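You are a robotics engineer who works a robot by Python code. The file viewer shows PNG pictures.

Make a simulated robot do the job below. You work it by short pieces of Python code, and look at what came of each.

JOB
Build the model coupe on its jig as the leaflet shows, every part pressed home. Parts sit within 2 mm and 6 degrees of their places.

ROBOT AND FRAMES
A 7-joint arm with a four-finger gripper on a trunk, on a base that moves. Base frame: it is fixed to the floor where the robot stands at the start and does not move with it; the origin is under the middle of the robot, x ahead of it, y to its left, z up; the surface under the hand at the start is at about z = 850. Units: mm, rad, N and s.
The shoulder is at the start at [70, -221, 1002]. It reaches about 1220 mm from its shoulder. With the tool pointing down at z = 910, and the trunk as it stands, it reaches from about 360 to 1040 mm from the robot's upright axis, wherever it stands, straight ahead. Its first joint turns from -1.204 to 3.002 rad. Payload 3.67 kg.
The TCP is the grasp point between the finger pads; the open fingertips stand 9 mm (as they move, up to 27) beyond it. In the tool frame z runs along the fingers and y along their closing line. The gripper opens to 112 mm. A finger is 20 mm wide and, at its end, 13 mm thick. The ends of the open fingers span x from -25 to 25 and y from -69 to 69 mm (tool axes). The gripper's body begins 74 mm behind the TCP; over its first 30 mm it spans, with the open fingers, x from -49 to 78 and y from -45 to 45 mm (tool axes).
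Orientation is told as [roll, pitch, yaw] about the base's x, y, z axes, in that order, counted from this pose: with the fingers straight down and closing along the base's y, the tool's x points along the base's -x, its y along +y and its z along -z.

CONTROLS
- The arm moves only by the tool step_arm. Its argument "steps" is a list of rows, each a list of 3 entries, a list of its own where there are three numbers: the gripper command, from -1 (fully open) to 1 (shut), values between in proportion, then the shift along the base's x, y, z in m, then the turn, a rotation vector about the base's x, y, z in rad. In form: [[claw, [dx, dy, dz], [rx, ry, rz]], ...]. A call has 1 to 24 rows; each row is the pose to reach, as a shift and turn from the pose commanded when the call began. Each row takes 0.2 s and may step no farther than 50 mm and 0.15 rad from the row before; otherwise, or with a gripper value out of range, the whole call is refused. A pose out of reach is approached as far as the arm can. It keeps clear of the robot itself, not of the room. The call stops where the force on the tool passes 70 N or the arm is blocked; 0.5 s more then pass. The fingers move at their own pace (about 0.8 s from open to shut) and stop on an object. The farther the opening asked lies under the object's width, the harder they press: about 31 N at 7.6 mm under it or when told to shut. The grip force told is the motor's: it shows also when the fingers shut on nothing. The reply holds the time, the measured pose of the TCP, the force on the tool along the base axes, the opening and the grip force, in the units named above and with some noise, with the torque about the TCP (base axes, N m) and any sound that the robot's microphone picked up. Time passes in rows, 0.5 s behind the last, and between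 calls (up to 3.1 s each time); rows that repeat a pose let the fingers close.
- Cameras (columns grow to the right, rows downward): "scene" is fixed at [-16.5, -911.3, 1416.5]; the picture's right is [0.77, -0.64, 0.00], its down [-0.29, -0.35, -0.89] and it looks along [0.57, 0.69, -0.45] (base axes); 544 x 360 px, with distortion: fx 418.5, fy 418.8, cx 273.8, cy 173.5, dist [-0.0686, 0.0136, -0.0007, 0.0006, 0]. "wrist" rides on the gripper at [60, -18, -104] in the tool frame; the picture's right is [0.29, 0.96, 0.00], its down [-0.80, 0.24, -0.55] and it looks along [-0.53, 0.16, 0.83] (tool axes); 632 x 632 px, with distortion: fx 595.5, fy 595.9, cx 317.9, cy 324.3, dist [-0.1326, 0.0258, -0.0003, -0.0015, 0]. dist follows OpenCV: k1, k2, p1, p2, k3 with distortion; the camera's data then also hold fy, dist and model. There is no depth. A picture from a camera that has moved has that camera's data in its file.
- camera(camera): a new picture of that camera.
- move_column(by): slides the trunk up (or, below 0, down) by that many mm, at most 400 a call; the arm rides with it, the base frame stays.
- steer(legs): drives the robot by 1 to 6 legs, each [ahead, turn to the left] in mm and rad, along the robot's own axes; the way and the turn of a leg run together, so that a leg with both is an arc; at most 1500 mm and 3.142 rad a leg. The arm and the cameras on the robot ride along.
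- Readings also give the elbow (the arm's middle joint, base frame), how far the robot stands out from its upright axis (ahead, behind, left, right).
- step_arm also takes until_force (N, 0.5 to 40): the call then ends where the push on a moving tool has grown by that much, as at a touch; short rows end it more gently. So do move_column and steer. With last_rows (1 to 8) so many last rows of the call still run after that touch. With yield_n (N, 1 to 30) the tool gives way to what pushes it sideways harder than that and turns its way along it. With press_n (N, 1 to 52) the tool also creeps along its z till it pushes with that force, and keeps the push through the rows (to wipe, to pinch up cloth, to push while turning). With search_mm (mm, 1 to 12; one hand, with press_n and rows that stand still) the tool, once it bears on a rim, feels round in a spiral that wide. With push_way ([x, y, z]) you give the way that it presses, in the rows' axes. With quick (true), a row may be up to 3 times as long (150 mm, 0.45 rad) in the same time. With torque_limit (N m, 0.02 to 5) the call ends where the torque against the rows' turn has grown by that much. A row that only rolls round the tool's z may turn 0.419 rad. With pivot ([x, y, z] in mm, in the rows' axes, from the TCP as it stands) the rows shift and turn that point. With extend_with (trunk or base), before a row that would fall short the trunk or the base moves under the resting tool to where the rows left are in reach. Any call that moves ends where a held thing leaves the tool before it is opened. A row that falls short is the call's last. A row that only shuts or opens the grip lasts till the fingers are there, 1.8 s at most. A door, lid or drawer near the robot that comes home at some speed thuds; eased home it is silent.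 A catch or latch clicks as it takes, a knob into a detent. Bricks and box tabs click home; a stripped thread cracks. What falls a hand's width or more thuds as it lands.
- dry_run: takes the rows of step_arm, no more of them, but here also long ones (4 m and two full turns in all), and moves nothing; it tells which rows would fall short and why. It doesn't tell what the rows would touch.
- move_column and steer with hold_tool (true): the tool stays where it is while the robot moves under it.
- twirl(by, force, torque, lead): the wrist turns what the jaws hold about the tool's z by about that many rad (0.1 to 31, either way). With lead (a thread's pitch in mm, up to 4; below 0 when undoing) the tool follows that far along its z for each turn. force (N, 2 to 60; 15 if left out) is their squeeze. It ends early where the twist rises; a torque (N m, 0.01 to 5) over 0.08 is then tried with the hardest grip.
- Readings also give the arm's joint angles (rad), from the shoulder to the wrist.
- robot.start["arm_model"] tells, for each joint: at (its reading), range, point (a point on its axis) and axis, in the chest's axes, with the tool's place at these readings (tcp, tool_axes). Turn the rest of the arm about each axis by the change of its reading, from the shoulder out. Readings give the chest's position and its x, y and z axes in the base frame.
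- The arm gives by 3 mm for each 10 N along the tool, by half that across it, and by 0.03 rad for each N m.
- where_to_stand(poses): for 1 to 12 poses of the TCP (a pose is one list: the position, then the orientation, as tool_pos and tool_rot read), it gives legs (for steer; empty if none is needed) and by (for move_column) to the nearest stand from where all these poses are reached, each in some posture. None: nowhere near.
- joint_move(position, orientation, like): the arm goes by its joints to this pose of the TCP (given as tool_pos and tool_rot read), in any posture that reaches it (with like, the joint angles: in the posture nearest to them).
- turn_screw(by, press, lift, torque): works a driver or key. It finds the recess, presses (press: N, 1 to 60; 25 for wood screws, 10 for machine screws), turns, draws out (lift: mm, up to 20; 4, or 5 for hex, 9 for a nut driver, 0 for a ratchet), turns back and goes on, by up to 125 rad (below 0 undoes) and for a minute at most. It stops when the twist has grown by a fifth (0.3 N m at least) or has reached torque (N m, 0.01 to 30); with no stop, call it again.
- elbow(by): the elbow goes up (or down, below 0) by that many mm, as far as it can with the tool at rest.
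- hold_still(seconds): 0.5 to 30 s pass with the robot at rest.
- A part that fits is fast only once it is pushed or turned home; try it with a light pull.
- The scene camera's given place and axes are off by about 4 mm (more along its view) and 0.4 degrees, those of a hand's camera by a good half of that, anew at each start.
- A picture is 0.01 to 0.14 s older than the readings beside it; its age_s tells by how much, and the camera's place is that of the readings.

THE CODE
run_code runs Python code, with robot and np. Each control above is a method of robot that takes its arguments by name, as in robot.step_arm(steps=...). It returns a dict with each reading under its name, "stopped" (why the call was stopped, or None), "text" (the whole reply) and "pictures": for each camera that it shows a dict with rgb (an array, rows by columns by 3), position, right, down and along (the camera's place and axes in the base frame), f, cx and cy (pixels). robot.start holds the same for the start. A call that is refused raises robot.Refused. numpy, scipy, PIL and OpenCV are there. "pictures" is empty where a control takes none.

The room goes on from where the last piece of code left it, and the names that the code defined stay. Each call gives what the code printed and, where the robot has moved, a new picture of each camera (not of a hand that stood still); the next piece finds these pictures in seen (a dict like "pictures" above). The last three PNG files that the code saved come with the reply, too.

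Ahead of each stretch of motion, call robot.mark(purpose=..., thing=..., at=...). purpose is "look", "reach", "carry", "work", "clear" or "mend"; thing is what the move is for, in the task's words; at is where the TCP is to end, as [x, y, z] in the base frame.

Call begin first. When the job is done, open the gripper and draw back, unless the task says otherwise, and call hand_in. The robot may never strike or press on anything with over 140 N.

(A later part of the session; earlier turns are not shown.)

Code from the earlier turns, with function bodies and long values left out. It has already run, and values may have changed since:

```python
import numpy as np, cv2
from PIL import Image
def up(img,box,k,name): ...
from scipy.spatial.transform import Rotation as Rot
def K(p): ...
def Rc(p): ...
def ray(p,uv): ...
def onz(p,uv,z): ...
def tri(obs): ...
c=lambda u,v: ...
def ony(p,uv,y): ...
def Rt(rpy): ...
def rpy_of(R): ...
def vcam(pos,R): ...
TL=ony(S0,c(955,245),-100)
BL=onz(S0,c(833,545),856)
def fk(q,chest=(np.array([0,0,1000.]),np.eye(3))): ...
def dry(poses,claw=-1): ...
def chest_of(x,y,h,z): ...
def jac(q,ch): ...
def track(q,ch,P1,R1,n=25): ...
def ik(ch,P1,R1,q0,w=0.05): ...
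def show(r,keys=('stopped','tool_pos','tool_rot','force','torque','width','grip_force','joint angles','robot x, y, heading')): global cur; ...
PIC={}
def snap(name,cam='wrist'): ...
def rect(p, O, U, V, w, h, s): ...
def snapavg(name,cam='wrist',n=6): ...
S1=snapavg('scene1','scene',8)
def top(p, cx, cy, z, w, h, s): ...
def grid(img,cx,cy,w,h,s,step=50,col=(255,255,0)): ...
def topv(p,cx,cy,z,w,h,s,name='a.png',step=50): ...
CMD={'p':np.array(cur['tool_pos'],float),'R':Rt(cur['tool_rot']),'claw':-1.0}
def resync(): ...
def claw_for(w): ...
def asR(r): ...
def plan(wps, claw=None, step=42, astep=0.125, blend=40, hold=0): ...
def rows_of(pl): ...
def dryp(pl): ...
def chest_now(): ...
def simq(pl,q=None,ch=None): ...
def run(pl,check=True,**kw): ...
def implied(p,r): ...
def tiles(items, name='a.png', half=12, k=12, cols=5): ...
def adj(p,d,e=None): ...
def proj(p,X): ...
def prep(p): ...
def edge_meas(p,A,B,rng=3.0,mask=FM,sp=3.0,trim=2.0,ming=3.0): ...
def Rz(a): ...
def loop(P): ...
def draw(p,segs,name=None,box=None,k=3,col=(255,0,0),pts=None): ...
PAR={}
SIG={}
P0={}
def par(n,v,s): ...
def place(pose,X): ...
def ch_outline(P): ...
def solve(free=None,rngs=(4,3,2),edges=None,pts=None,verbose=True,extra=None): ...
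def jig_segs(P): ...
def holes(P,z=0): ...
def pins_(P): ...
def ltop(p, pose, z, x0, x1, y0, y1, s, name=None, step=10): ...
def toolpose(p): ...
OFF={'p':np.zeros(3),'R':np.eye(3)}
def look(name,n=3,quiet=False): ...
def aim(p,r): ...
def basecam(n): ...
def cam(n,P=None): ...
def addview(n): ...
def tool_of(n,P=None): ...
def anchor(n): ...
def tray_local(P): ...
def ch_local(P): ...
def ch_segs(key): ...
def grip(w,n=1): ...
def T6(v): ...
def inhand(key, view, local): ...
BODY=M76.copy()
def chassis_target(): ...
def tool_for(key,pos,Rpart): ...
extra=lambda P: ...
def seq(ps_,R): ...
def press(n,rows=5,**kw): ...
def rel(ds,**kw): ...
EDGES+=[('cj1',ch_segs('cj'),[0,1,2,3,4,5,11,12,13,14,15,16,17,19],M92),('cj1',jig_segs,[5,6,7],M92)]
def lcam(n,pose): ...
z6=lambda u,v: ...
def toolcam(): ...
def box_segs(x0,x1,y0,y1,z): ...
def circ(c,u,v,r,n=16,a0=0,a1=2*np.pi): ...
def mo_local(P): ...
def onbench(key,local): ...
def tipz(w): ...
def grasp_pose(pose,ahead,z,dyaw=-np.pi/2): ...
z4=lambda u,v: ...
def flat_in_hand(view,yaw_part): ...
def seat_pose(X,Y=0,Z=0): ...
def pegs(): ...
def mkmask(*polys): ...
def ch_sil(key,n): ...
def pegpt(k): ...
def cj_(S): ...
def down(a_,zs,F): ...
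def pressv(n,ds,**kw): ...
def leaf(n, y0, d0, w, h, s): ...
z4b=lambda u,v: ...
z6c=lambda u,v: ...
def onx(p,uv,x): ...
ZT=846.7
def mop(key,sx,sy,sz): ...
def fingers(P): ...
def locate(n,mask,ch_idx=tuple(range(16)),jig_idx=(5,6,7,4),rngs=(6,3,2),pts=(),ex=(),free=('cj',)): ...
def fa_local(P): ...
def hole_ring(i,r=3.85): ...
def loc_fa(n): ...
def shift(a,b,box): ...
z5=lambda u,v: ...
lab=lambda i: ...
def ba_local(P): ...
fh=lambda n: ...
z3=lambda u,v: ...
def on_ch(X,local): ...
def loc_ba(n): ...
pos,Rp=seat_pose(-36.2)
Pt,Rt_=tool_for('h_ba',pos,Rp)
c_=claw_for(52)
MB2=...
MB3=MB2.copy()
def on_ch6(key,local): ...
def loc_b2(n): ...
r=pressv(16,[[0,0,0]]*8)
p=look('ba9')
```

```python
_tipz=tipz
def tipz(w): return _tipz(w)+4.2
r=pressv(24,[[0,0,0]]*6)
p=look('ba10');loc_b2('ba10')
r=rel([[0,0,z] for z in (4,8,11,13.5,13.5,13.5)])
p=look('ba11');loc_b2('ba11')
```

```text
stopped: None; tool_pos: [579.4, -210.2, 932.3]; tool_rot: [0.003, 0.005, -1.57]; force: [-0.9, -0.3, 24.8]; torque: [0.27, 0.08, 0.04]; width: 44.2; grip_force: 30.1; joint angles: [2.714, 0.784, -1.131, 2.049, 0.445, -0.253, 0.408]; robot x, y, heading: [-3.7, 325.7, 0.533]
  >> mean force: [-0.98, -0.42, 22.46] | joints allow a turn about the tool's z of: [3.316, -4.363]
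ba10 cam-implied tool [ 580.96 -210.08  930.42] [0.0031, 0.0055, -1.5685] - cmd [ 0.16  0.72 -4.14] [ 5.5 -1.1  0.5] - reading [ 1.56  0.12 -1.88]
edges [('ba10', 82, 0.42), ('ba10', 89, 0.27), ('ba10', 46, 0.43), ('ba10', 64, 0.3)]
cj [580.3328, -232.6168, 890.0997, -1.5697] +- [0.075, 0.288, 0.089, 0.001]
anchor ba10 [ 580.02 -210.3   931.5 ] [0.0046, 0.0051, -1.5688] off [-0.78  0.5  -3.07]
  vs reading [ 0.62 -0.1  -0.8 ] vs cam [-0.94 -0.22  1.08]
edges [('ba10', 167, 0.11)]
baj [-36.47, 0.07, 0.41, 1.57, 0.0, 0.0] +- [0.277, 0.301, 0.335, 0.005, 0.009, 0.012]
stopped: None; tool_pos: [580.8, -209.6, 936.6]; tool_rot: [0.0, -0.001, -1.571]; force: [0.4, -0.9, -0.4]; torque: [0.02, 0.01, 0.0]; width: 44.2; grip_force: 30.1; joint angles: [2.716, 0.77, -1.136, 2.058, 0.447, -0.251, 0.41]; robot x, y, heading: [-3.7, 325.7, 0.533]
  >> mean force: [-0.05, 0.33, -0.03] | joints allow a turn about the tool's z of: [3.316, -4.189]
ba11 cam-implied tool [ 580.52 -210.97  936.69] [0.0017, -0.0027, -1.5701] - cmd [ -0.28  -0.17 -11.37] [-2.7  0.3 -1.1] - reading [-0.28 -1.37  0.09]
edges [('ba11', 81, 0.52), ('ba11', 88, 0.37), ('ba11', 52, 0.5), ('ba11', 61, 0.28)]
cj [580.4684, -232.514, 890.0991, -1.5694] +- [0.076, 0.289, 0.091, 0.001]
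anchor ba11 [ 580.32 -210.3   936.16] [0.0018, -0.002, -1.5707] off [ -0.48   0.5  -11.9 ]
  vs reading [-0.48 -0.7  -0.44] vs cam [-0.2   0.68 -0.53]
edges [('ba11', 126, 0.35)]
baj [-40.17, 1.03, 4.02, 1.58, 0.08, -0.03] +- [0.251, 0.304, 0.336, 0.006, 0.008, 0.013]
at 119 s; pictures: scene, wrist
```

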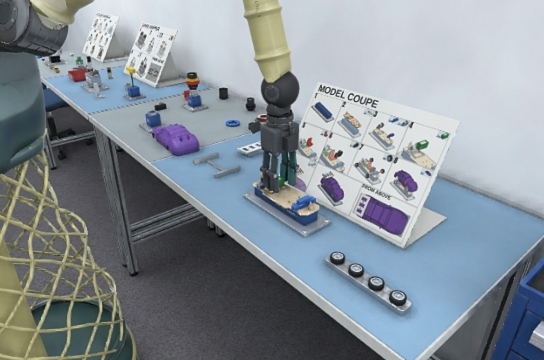

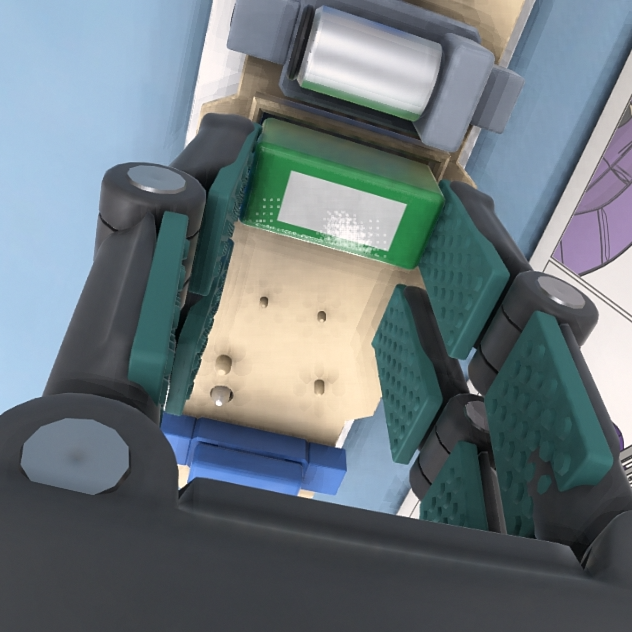

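```python
r=rel([[0,0,z] for z in (2.5,5)])
r=rel([[0,0,z] for z in (-2,-4,-6,-8,-10,-12,-14,-16,-18,-20)],until_force=20)
p=look('ba12');PAR['baj'][:]=[-36.4,0,0.4,1.57,0,0];loc_b2('ba12')
```

```text
stopped: None; tool_pos: [581.6, -211.1, 941.6]; tool_rot: [0.0, -0.001, -1.573]; force: [-0.8, -0.3, 0.4]; torque: [0.01, -0.03, -0.01]; width: 44.2; grip_force: 30.5; joint angles: [2.717, 0.759, -1.138, 2.061, 0.447, -0.26, 0.412]; robot x, y, heading: [-3.7, 325.7, 0.533]
  >> joints allow a turn about the tool's z of: [3.316, -4.189]
stopped: stopped in row 10: the force on the tool changed by as much as was asked; the commanded pose now lies on the row's line, as far along as the tool got; tool_pos: [581.3, -211.4, 932.0]; tool_rot: [0.005, 0.006, -1.571]; force: [-0.2, -0.2, 2.1]; torque: [-0.02, 0.03, 0.02]; width: 44.2; grip_force: 30.0; joint angles: [2.717, 0.782, -1.133, 2.053, 0.447, -0.251, 0.407]; robot x, y, heading: [-3.7, 325.7, 0.533]
  >> joints allow a turn about the tool's z of: [3.316, -4.189] | stopped in row 10: the force on the tool changed by as much as was asked; the commanded pose now lies on the row's line, as far along as the tool got
ba12 cam-implied tool [ 579.45 -211.54  932.05] [0.0021, 0.0031, -1.5687] - cmd [-1.85 -0.14  0.05] [-2.9  2.8  2.3] - reading [-1.85 -0.14  0.05]
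edges [('ba12', 84, 0.46), ('ba12', 86, 0.29), ('ba12', 51, 0.4), ('ba12', 64, 0.32)]
cj [580.3456, -232.9159, 890.0936, -1.5701] +- [0.076, 0.288, 0.089, 0.001]
anchor ba12 [ 580.36 -210.87  931.75] [0.0043, 0.0052, -1.5691] off [-0.94  0.53 -0.25]
  vs reading [-0.94  0.53 -0.25] vs cam [ 0.91  0.66 -0.3 ]
edges [('ba12', 167, 0.12)]
baj [-36.23, 0.33, 0.72, 1.57, 0.0, 0.0] +- [0.277, 0.301, 0.337, 0.005, 0.009, 0.012]
at 122 s; pictures: scene, wrist
```

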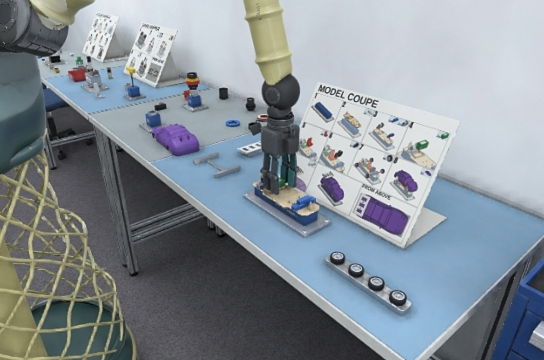

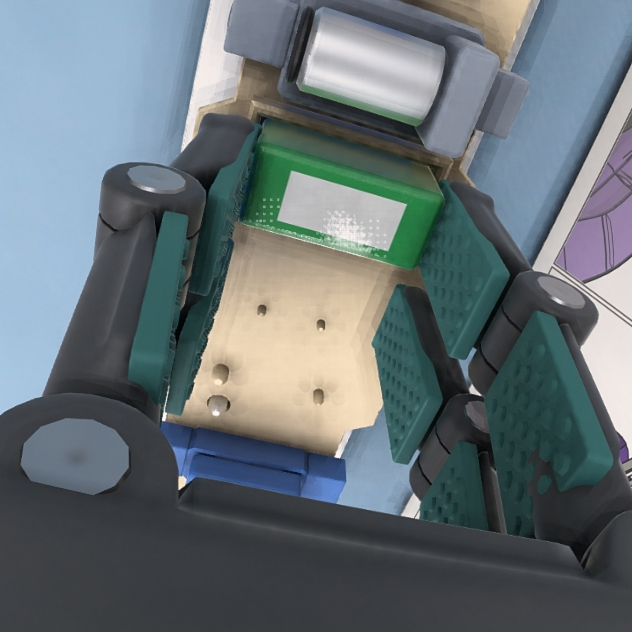

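```python
c_=claw_for(52)
r=robot.step_arm(steps=[[c_,[0,0,0],[0,0,0]],[c_,[0,0,0.008],[0,0,0]],[c_,[0,0,0.018],[0,0,0]],[1,[0,0,0.018],[0,0,0]],[1,[0,0,0.018],[0,0,0]],[1,[0,0,0.016],[0,0,0]]]);CMD['claw']=1;show(r);resync()
r=rel([[0,0,z] for z in (-2,-4,-6,-8,-10)],until_force=6)
if r['stopped']:
    r=pressv(45,[[0,0,0]]*9)
p=look('ba13')
```

```text
stopped: None; tool_pos: [580.9, -209.4, 947.0]; tool_rot: [0.007, 0.003, -1.572]; force: [0.4, -1.0, -0.9]; torque: [0.0, 0.0, -0.01]; width: 0.0; grip_force: 24.2; joint angles: [2.731, 0.754, -1.148, 2.068, 0.449, -0.26, 0.405]; robot x, y, heading: [-3.7, 325.7, 0.533]
  >> joints allow a turn about the tool's z of: [3.316, -4.189]
stopped: stopped in row 5: the force on the tool changed by as much as was asked; the commanded pose now lies on the row's line, as far along as the tool got; tool_pos: [581.0, -209.8, 942.2]; tool_rot: [0.007, 0.003, -1.572]; force: [0.5, 0.8, 2.7]; torque: [0.0, -0.01, 0.02]; width: 0.0; grip_force: 24.7; joint angles: [2.728, 0.761, -1.143, 2.065, 0.449, -0.257, 0.405]; robot x, y, heading: [-3.7, 325.7, 0.533]
  >> joints allow a turn about the tool's z of: [3.316, -4.189] | stopped in row 5: the force on the tool changed by as much as was asked; the commanded pose now lies on the row's line, as far along as the tool got
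stopped: None; tool_pos: [580.9, -209.9, 941.9]; tool_rot: [0.013, 0.008, -1.571]; force: [-0.9, -1.9, 43.5]; torque: [0.39, 0.11, -0.03]; width: 0.0; grip_force: 23.5; joint angles: [2.73, 0.77, -1.143, 2.054, 0.449, -0.262, 0.403]; robot x, y, heading: [-3.7, 325.7, 0.532]
  >> mean force: [0.6, -0.99, 36.25] | joints allow a turn about the tool's z of: [3.316, -4.189]
ba13 cam-implied tool [ 579.69 -208.31  941.88] [0.011, 0.0071, -1.5684] - cmd [-1.31  1.49 -0.27] [ 4.1 -4.   3.6] - reading [-1.21  1.59 -0.02]
at 128 s; pictures: scene, wrist
```

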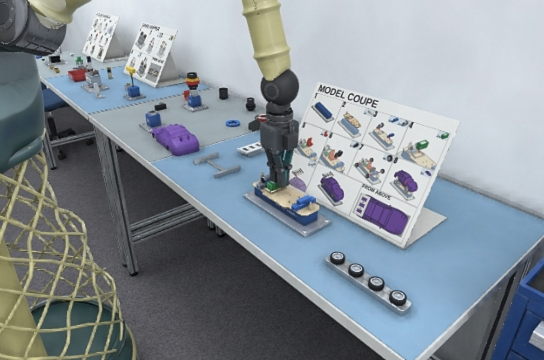

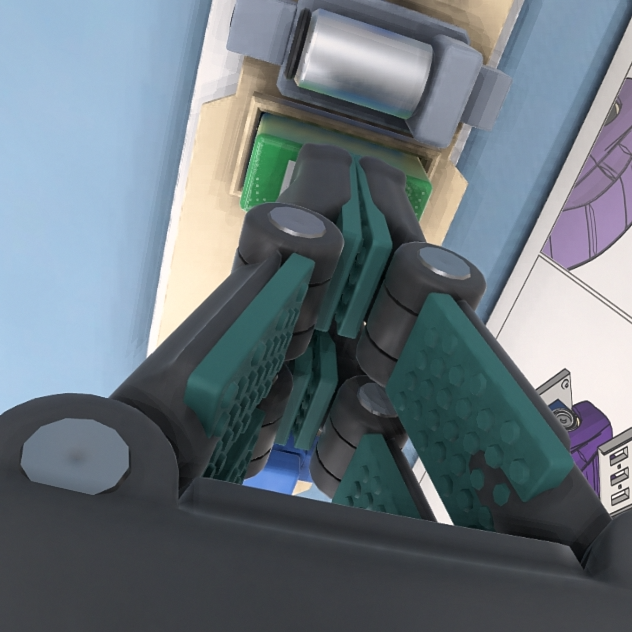

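```python
print('stack top',tri([(S1,(191.6,73.4)),(cam('over1'),(324,431))]))
print('seat',tri([(S1,(185,90.5)),(cam('over1'),(329,451))]),onz(cam('over1'),(329,451),885),onz(cam('over1'),(316,452),885))
CMD['p'][2]-=20   # the pressing aim lies below the tool
robot.mark(purpose='clear',thing='battery',at=[582,-205,990])
pl=plan([(CMD['p']+[0,0,75],CMD['R']),([620,150,1040],[0,0,-1.57]),([720,680,1060],[0,0,-1.57]),([850,790,1040],[0,0,-1.57]),([855,790,975],[0,0,-1.57])],claw=claw_for(66),step=49,blend=60,hold=0);print(len(pl),dryp(pl));print([np.round(x[1]).tolist() for x in pl])
print(proj(vcam([855,790,975],Rt([0,0,-1.57])),[[835,745,847],[875,745,847],[835,775,885],[875,775,885]]))
```

```text
stack top (array([ 812.46,  612.45, 1013.51]), [array([0.1, 0.1]), array([0.5, 0.2])])
seat (array([843.98, 748.85, 907.85]), [array([-0.3, -0.1]), array([-1. , -0.4])]) [848.68 772.77 885.  ] [868.01 769.5  885.  ]
27 every row is in reach
[[581.0, -210.0, 948.0], [582.0, -201.0, 988.0], [586.0, -165.0, 1002.0], [591.0, -118.0, 1008.0], [596.0, -72.0, 1014.0], [601.0, -25.0, 1019.0], [606.0, 21.0, 1025.0], [611.0, 68.0, 1030.0], [616.0, 115.0, 1036.0], [623.0, 161.0, 1040.0], [631.0, 208.0, 1042.0], [640.0, 254.0, 1044.0], [648.0, 300.0, 1046.0], [657.0, 347.0, 1047.0], [666.0, 393.0, 1049.0], [675.0, 439.0, 1051.0], [683.0, 486.0, 1053.0], [692.0, 532.0, 1054.0], [701.0, 579.0, 1056.0], [710.0, 625.0, 1058.0], [725.0, 668.0, 1058.0], [750.0, 704.0, 1055.0], [785.0, 735.0, 1050.0], [821.0, 765.0, 1045.0], [848.0, 787.0, 1028.0], [854.0, 790.0, 994.0], [855.0, 790.0, 975.0]]
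[[240.65 216.56]
 [331.27 241.14]
 [248.09 183.05]
 [358.95 214.16]]
at 128 s; pictures: scene, wrist
```

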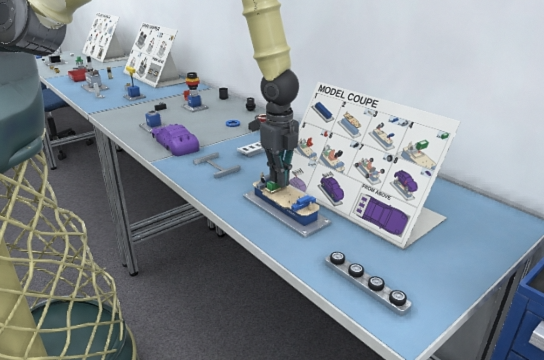

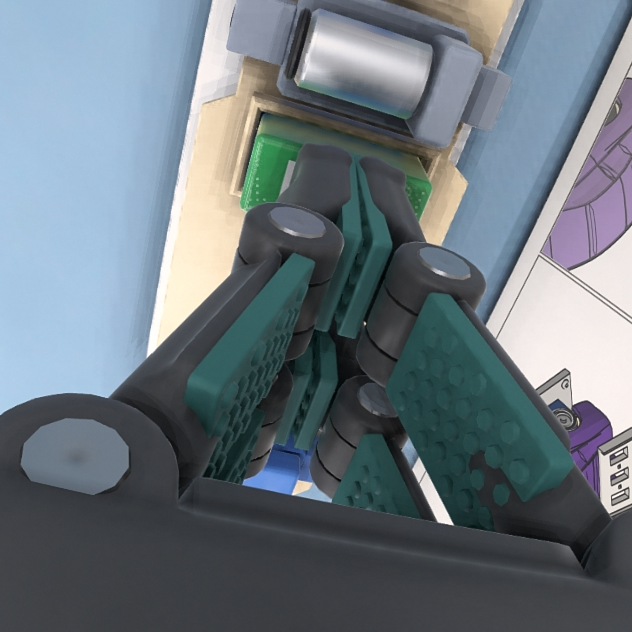

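```python
robot.mark(purpose='reach',thing='seat',at=[852,782,975])
pl=plan([(CMD['p']+[0,0,70],CMD['R']),([620,150,1040],[0,0,-1.57]),([725,680,1060],[0,0,-1.57]),([845,780,1035],[0,0,-1.57]),([852,782,975],[0,0,-1.57])],claw=claw_for(62),step=49.5,blend=60,hold=0)
pl[0]=(1.0,pl[0][1],pl[0][2]);pl+= [pl[-1]]*2;print(len(pl))
run(pl)
p=look('se1')
up(p['rgb'],(190,130,430,330),6,'a.png')
```

```text
28
stopped: None; tool_pos: [850.4, 783.3, 976.7]; tool_rot: [-0.005, -0.005, -1.563]; force: [-0.2, 0.1, -0.3]; torque: [0.01, -0.01, 0.04]; width: 61.8; grip_force: 0.0; joint angles: [1.929, -0.241, -0.044, 0.969, 0.15, -0.962, 2.222]; robot x, y, heading: [-3.7, 325.7, 0.533]
  >> mean force: [0.11, 0.08, -0.11] | joints allow a turn about the tool's z of: [0.873, -5.76]
  err vs cmd [-1.6  1.3  1.7] [-5.  5.  7.] mrad
se1 cam-implied tool [851.15 784.75 976.19] [-0.0034, -0.0057, -1.5625] - cmd [-0.85  2.75  1.19] [-5.7  3.3  7.5] - reading [ 0.75  1.45 -0.51]
at 136 s; pictures: scene, wrist, a.png
```

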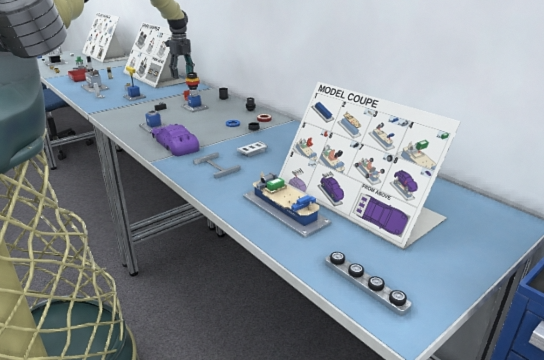

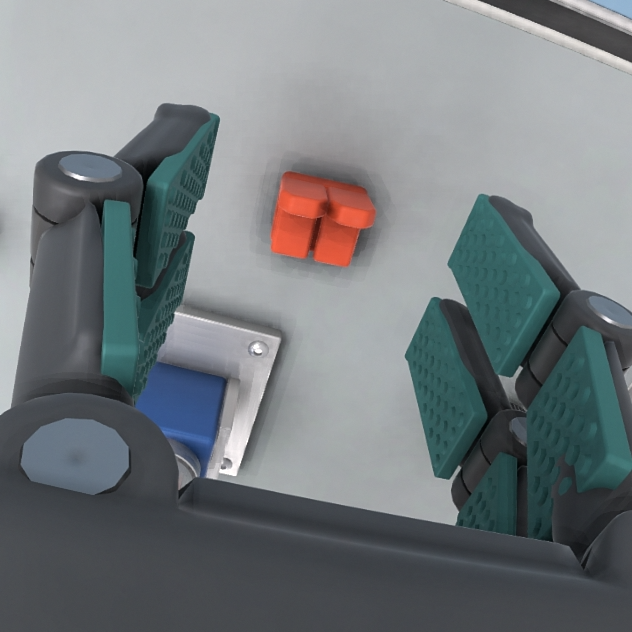

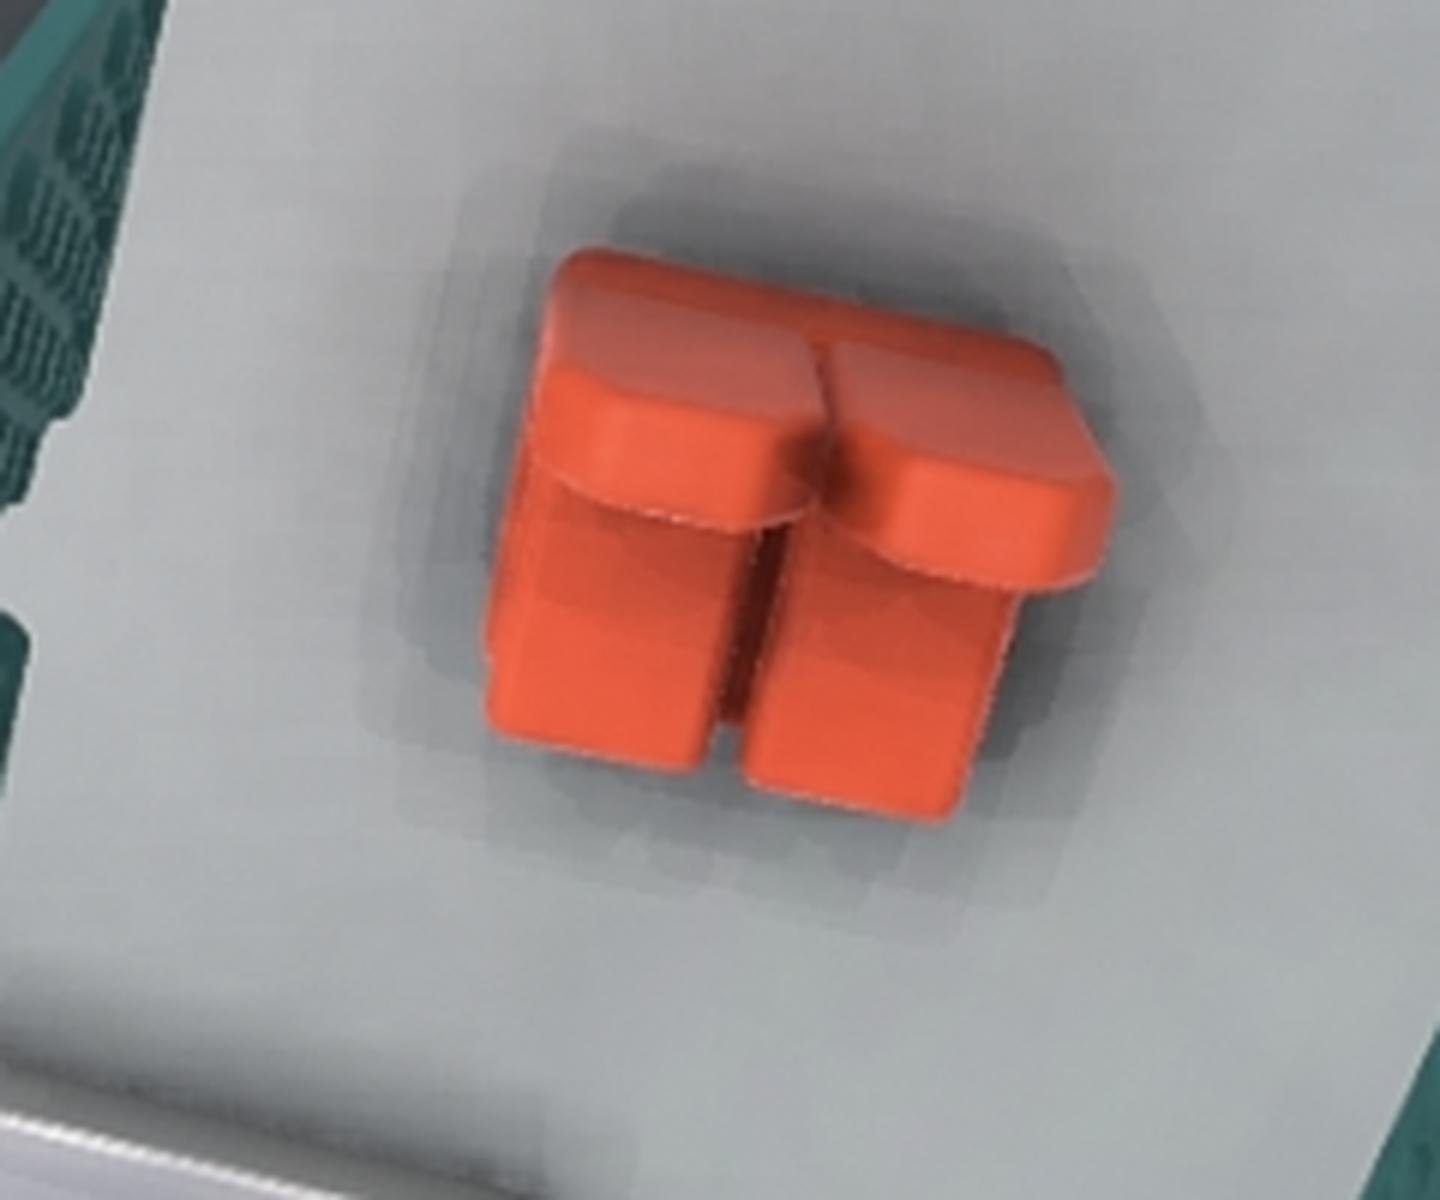

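```python
LV=(BL-TL)/np.linalg.norm(BL-TL)
cW=cam('W0')
O7=np.array([672.,-524.5,850.8])-178*LV+[0,205,0]
im7=rect(cW,O7,[0,-1,0],LV,112,82,14)
Image.fromarray(im7).save('a.png')
```

```text
at 136 s; pictures: a.png
```

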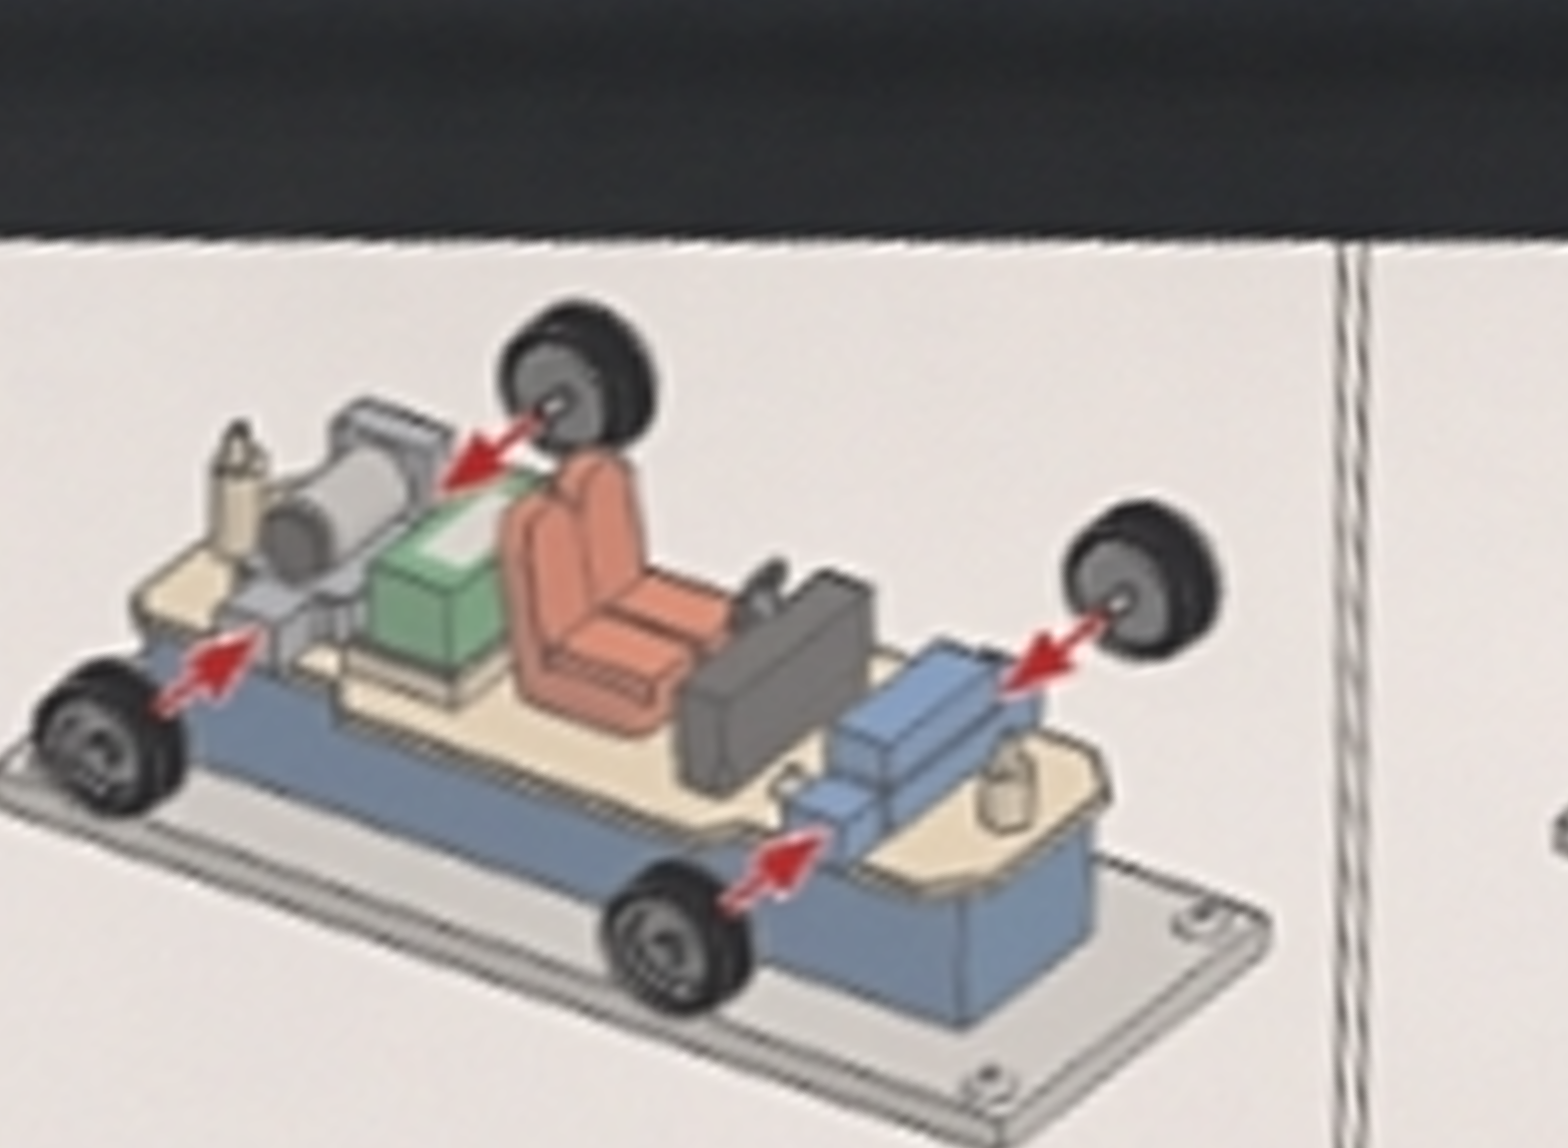

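```python
D7=[((94.7,-22,-36),(962,1026)),((94.7,22,-36),(1092,936)),((120.2,-45,-36),(1000,1122)),((120.2,45,-36),(1268,920)),((-92,0,28.5),(240,422)),((-26.3,-22,22.3),(445,590)),((-46.3,-22,22.3),(372,566)),((-23,-25.3,0),(452,708)),((-49.7,-25.3,0),(343,670)),((74.4,-18,20),(880,745)),((61,-18,20),(832,725)),((61,18,20),(942,642)),((60.9,-34,10),(790,803)),((74.5,-34,10),(842,820)),((90.3,-29.85,0),(925,880)),((100.2,-19.9,0),(988,873)),((100.2,19.9,0),(1108,785)),((90.3,29.85,0),(1095,752)),((43.3,-37.8,0),(705,830)),((-42.4,-37.8,0),(338,710))]
X7=np.array([d[0] for d in D7],float);U7=np.array([d[1] for d in D7],float)
Aff=np.linalg.lstsq(np.c_[X7,np.ones(len(X7))],U7,rcond=None)[0];print(Aff.T,(np.c_[X7,np.ones(len(X7))]@Aff-U7).round().T)
def d7(X): return np.c_[np.atleast_2d(X),np.ones(len(np.atleast_2d(X)))]@Aff
def inv7(uv,z): return np.linalg.solve(Aff[:2].T,np.array(uv)-Aff[3]-z*Aff[2])
print('seat foot',[inv7(uv,0) for uv in [(530,706),(625,737),(650,734),(672,717)]],'dash foot',[inv7(uv,0) for uv in [(683,783),(722,797),(820,722)]])
z6=lambda u,v:np.array([190+(u+.5)/6-.5,130+(v+.5)/6-.5])
c_=cam('se1')
print('rear foot',onz(c_,z6(600,246),ZT),onz(c_,z6(1030,338),ZT))
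for h in (0,6,10): print(h,[onz(c_,z6(*uv),ZT+h)[:2].round(1).tolist() for uv in [(487,640),(520,450),(1065,390),(730,724),(500,735),(945,823),(975,760),(1018,600)]])
```

```text
[[  4.22   2.94  -0.   627.52]
 [  1.45  -2.21  -4.49 684.45]] [[ 0. -0.  2. -1. -1.  7. -5.  4.  0.  8. -0. -4. -6. -0. -4.  4.  1.  1. -6. -0.]
 [ 6. -1. -3.  1.  1.  5. -0. -1. -2. -3. -2.  1. -0.  2.  1.  0.  1. -3.  1. -3.]]
seat foot [array([-11.2, -17.1]), array([ 10.98, -16.61]), array([ 14.4 , -13.01]), array([14.29, -5.38])] dash foot [array([ 30.39, -24.72]), array([ 39.77, -24.91]), array([39.46,  8.86])]
rear foot [842.63 764.28 846.7 ] [872.8  766.73 846.7 ]
0 [[842.8, 733.3], [841.3, 748.3], [876.4, 763.9], [861.6, 732.0], [845.6, 726.2], [879.2, 728.9], [879.7, 734.6], [878.5, 747.7]]
6 [[842.5, 736.2], [841.0, 750.8], [875.2, 766.0], [860.8, 734.9], [845.3, 729.2], [878.0, 731.9], [878.4, 737.4], [877.3, 750.2]]
10 [[842.3, 738.1], [840.8, 752.4], [874.4, 767.4], [860.3, 736.9], [845.0, 731.3], [877.2, 733.9], [877.6, 739.3], [876.5, 751.9]]
at 136 s; pictures: none, as the robot has not moved
```

```python
def tipz(w): return _tipz(w)+3.8
par('ses',[18,15,6.3,15.2,11,17,19,40],[.3,.3,1,1,1,1,3,2])
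def se_local(P):
    w,l,hb,lc,hc,wc,yb,ht=P['ses'];A=lambda *a:np.array(a,float)
    return [(A(-w+3.5,l,.7),A(w-3.5,l,.7)),(A(-w,6,hb-.5),A(-w,-l+4,hb-.5)),(A(-wc+2,-lc,hc),A(-3.5,-lc,hc)),(A(3.5,-lc,hc),A(wc-2,-lc,hc)),(A(wc,-lc+2.5,hc),A(wc,-1,hc)),(A(-1,-l,hb),A(1,-l,hb)),(A(-wc,-lc+2,hc),A(-wc,-lc+5,hc))]
A=onz(c_,z6(600,246),ZT+.7);B=onz(c_,z6(1030,338),ZT+.7);yaw=np.arctan2(*(B-A)[1::-1])
par('se0',[859.2,750.5,ZT,yaw],[3,3,.7,.05]);fs=onbench('se0',se_local)
solve(free=['se0','ses','e_se1'],rngs=(4,2),edges=[('se1',fs,None,BODY,1)],pts=[])
_=draw(cam('se1'),fs(PAR),'a.png',box=(255,160,385,280),k=9)
anchor('se1')
gp,gr=grasp_pose(PAR['se0'],-4.5,PAR['se0'][2]+1.8+tipz(36));print(gp,gr)
robot.mark(purpose='reach',thing='seat',at=gp.round(1).tolist())
r=run(plan([aim(gp+[0,0,48],gr),aim(gp+[0,0,2],gr)],claw=claw_for(50),step=24,blend=15,hold=2))
p=look('se2')
_=draw(cam('se2'),fs(PAR),'b.png',box=(200,140,460,340),k=5)
```

```text
edges [('se1', 47, 0.06)]
se0 [859.0151, 750.5371, 846.8053, 0.078] +- [0.592, 0.686, 0.682, 0.007]
ses [18.08, 15.15, 6.7, 15.2, 11.11, 17.41, 19.0, 40.0] +- [0.146, 0.197, 0.783, 1.0, 0.961, 0.129, 3.0, 2.0]
anchor se1 [850.59 783.66 976.52] [-0.0042, -0.0053, -1.5628] off [-1.41  1.66  1.52]
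[859.37 746.05 879.01] [0, 0, np.float64(-1.4928212994337762)]
stopped: None; tool_pos: [860.6, 745.3, 882.0]; tool_rot: [0.001, 0.003, -1.497]; force: [0.2, -0.2, -0.2]; torque: [0.01, 0.0, 0.0]; width: 49.7; grip_force: 0.0; joint angles: [1.827, -0.192, -0.037, 0.988, 0.117, -0.836, 2.126]; robot x, y, heading: [-3.7, 325.7, 0.533]
  >> mean force: [0.11, -0.22, -0.12] | joints allow a turn about the tool's z of: [1.047, -5.585]
  err vs cmd [-0.17  0.91  2.51] [-2.3  3.4  3.1] mrad
se2 cam-implied tool [860.06 744.17 880.58] [-0.0021, 0.0031, -1.4935] - cmd [-0.72 -0.22  1.09] [-2.4  6.5  6.6] - reading [-0.54 -1.13 -1.42]
at 138 s; pictures: scene, wrist, a.png, b.png
```

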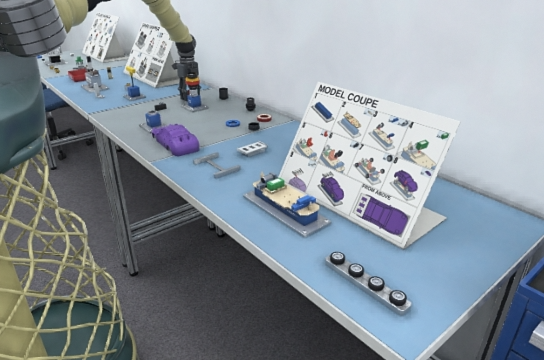

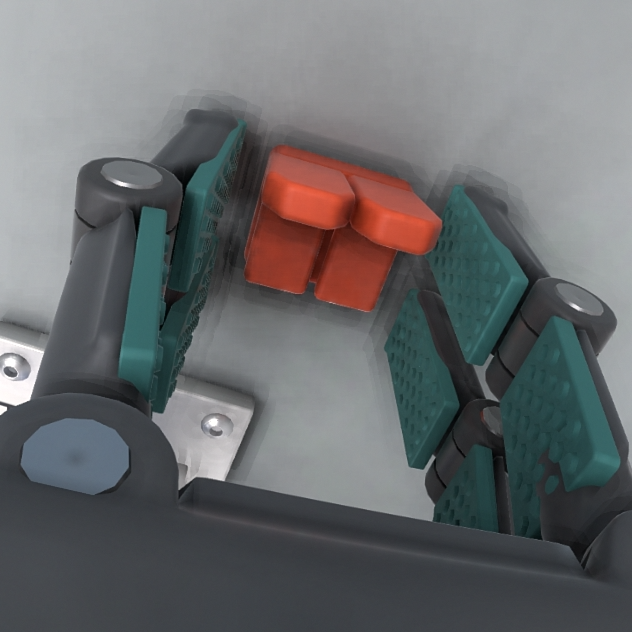

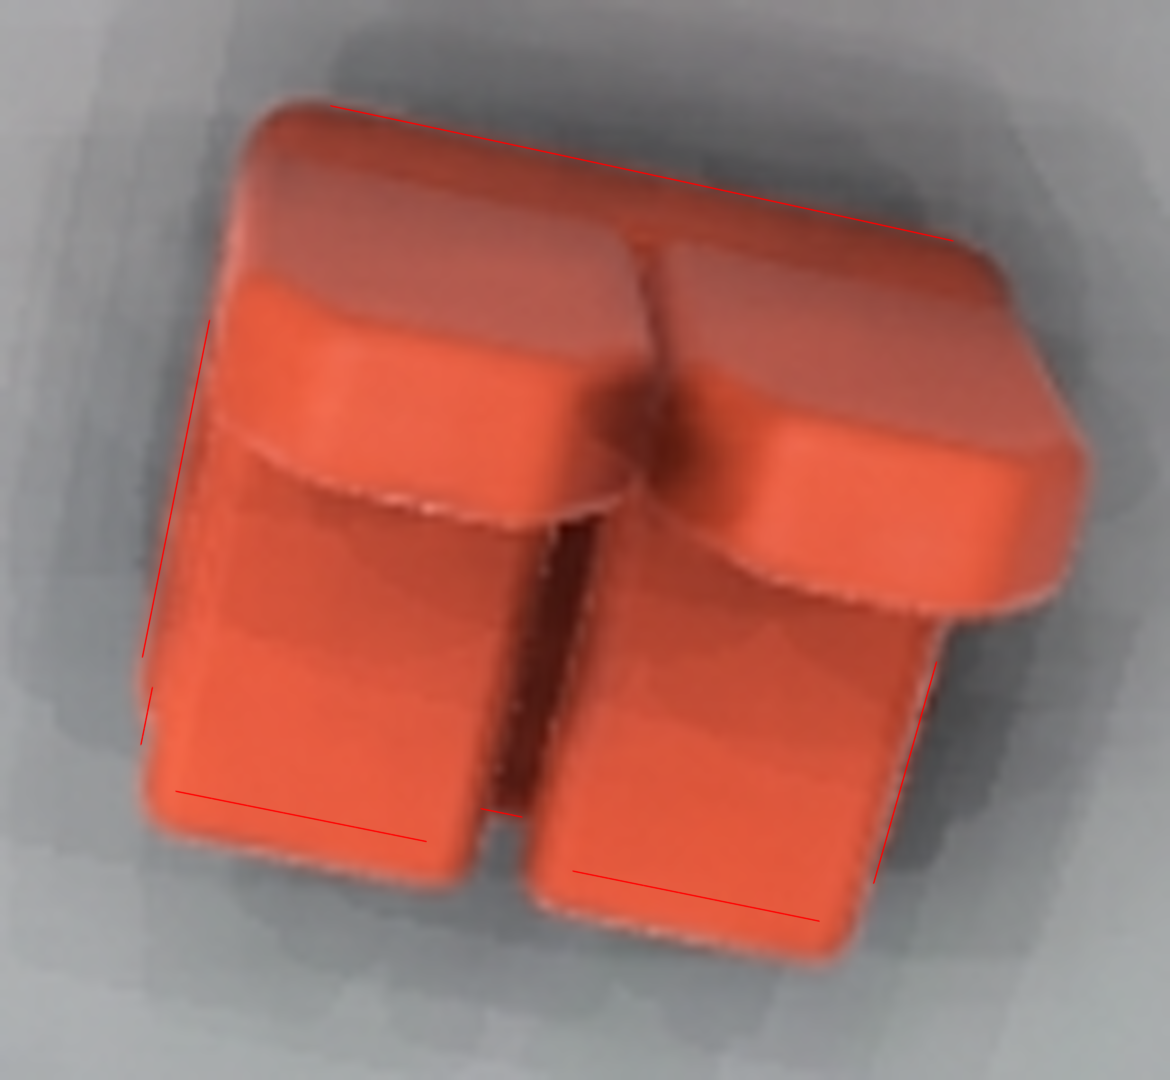

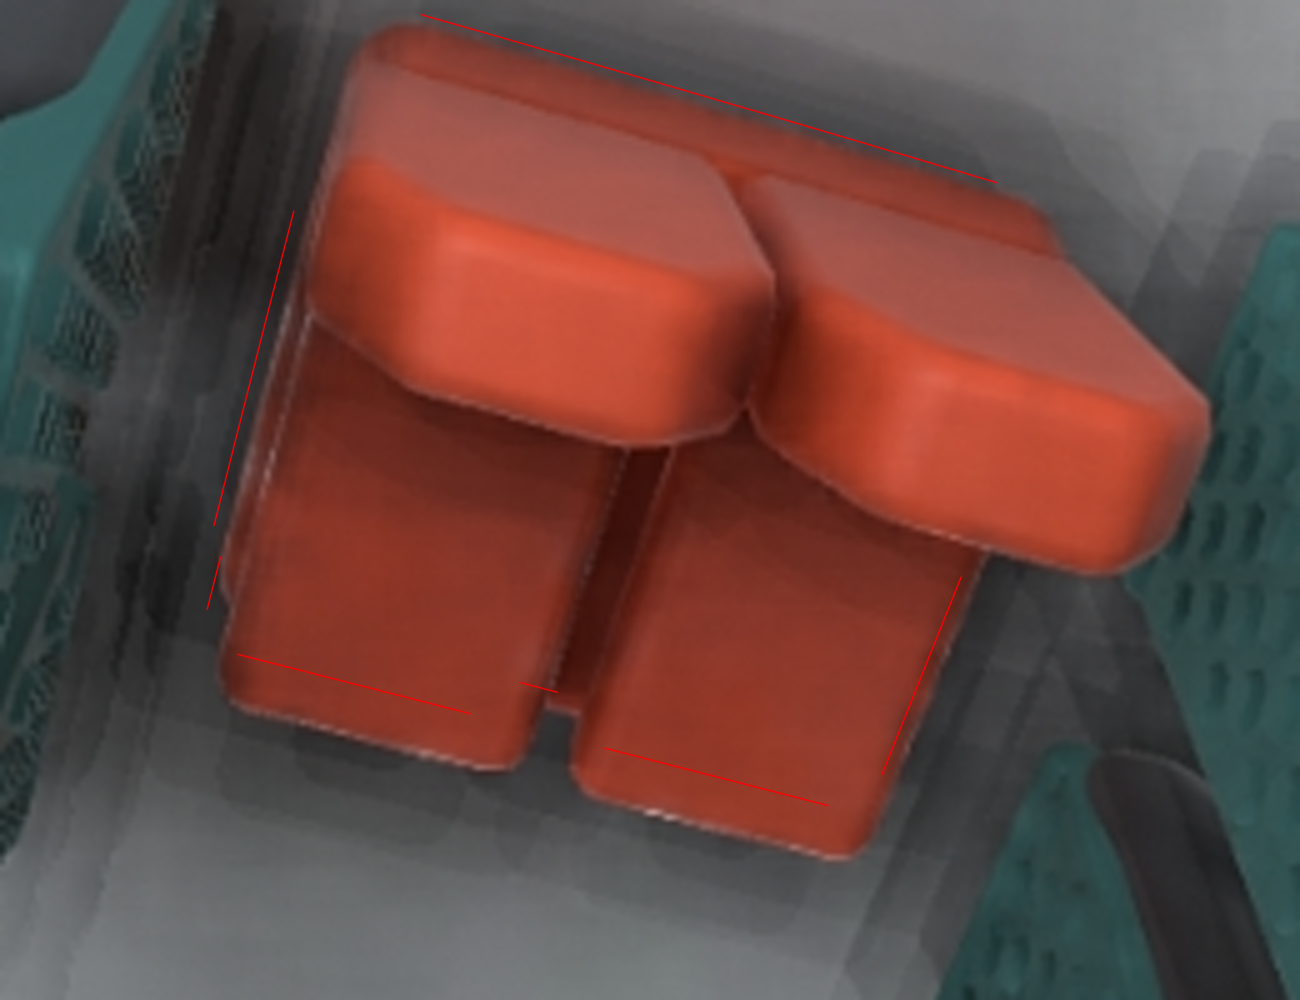

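```python
import inspect
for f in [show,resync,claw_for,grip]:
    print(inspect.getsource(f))
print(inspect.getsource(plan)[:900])
print(PAR['ses'],PAR['se0'],PAR['e_se2'] if 'e_se2' in PAR else None, CMD, OFF)
print([k for k in PAR if not k.startswith('e_')])
draw(cam('se2'),fs(PAR),'a.png',(120,150,520,550),2)
Image.fromarray(PIC['se2']['rgb']).save('b.png')
```

```text
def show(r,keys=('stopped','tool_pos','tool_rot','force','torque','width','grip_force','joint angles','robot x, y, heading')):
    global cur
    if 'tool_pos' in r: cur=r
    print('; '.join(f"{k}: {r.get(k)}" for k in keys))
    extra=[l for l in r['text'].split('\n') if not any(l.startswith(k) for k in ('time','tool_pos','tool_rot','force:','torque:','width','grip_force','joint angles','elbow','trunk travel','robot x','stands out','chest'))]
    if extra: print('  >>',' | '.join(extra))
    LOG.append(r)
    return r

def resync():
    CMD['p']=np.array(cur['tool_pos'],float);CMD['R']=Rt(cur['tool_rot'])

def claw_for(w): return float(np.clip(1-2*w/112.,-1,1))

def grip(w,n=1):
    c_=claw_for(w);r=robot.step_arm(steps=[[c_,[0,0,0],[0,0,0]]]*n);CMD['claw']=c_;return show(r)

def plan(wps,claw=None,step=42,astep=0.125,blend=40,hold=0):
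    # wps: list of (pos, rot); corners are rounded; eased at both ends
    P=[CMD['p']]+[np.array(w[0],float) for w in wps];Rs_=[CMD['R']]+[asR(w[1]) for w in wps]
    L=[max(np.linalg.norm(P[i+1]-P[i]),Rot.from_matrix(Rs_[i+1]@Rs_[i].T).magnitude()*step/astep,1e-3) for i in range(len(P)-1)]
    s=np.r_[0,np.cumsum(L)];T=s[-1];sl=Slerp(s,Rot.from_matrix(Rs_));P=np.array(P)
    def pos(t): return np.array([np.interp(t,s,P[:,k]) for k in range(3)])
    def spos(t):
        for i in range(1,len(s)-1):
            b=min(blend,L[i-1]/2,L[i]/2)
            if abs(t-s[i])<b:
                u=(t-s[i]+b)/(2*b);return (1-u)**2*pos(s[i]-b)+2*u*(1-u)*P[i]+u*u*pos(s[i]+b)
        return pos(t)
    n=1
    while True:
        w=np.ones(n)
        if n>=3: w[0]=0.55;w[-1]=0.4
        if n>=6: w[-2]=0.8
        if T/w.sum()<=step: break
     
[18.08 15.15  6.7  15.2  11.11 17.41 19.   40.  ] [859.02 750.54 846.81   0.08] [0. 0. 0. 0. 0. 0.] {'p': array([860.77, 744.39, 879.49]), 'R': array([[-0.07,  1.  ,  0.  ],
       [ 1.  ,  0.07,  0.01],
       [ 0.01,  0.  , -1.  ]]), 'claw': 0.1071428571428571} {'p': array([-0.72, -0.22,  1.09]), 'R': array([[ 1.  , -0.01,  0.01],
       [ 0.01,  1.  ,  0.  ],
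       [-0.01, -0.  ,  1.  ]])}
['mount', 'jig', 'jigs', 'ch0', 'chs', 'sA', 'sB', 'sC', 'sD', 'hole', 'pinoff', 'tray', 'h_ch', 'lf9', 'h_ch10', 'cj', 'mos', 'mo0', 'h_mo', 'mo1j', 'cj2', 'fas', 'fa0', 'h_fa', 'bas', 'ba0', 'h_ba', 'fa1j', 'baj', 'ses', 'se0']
at 138 s; pictures: a.png, b.png
```

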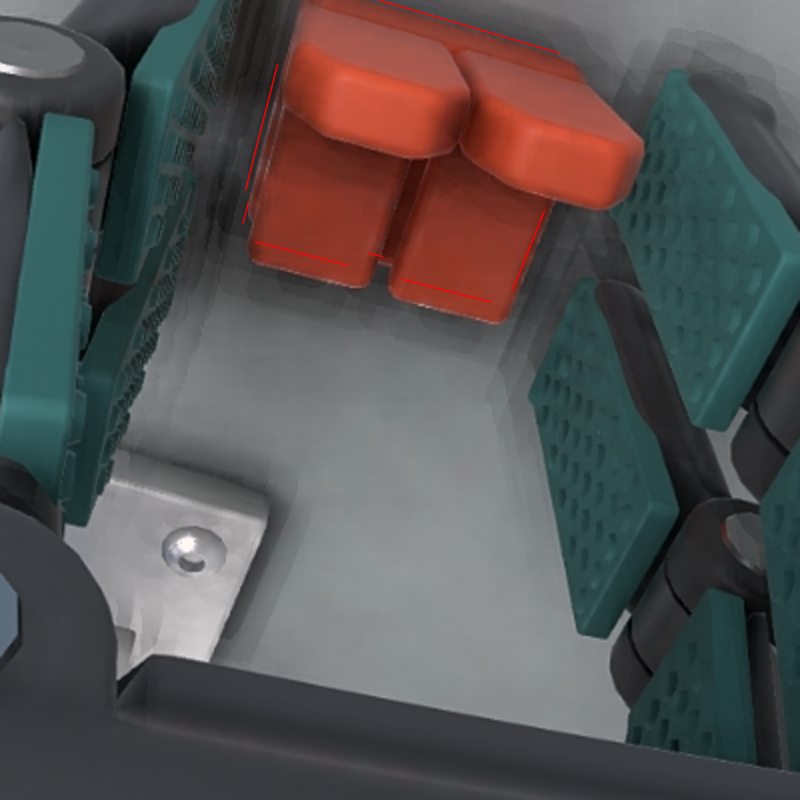

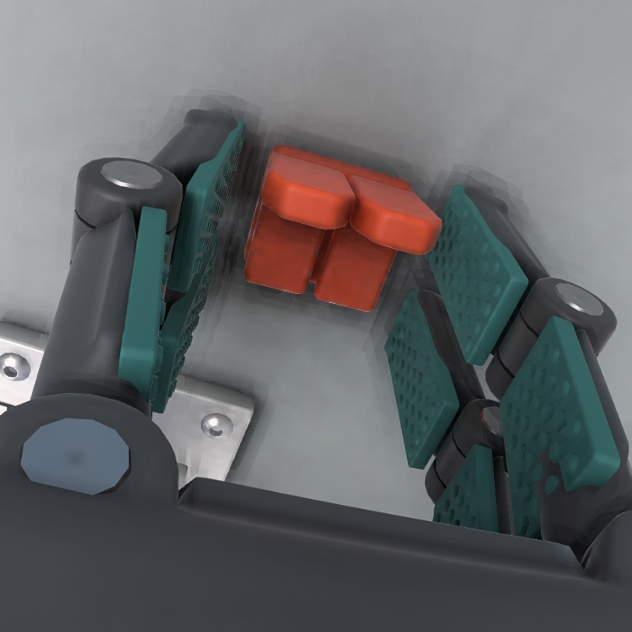

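```python
print(SIG['ses'],P0['ses'],SIG['se0'])
PAR['ses'][3]=17.2;P0['ses'][3]=17.2
print([ (e[0],e[2]) for e in EDGES if e[0].startswith('se')])
print([k for k in PIC if k.startswith('se')])
ALL=np.ones((632,632),bool)
print(type(BODY),BODY.shape,BODY.dtype,BODY.mean(),MB2.mean())
```

```text
[0.3 0.3 1.  1.  1.  1.  3.  2. ] [18.  15.   6.3 15.2 11.  17.  19.  40. ] [3.   3.   0.7  0.05]
[]
['se1', 'se2']
<class 'numpy.ndarray'> (632, 632) uint8 0.24529822945040858 0.560842613363243
at 138 s; pictures: none, as the robot has not moved
```

```python
Mse=mkmask([(0,0),(240,0),(243,135),(215,300),(170,420),(0,420)],[(438,215),(460,180),(632,150),(632,632),(380,632),(380,335),(412,285),(430,280)],[(0,400),(632,500),(632,632),(0,632)])
solve(free=['e_se1','e_se2','se0','ses'],rngs=(6,4,3,2),edges=[('se1',fs,[0,1,2,3,4],MB2),('se2',fs,[0,1,2,3,4],Mse)],pts=[])
anchor('se2')
a=draw(cam('se2'),fs(PAR),None,(220,120,460,340),3)
print(proj(cam('se1'),[PAR['se0'][:3]]))
u,v=proj(cam('se1'),[PAR['se0'][:3]])[0].astype(int)
b=draw(cam('se1'),fs(PAR),None,(u-120,max(v-110,0),u+120,max(v-110,0)+220),3)
Image.fromarray(np.hstack([a,b])).save('a.png')
print(PAR['e_se2'],PAR['e_se1'])
```

```text
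edges [('se1', 63, 0.18), ('se2', 106, 0.05)]
se0 [859.3531, 750.5263, 847.0437, 0.0765] +- [0.483, 0.533, 0.639, 0.003]
ses [18.03, 15.03, 6.29, 17.49, 11.5, 17.34, 19.0, 40.0] +- [0.287, 0.288, 1.0, 0.482, 0.808, 0.347, 3.0, 2.0]
anchor se2 [860.17 745.11 881.22] [-0.0008, 0.0033, -1.4953] off [-0.6   0.73  1.73]
[[318.06 211.08]]
[-0.22 -0.37  0.25 -0.27  0.17 -0.  ] [ 0.23  0.26 -0.11  0.39 -0.35 -0.05]
at 138 s; pictures: a.png
```

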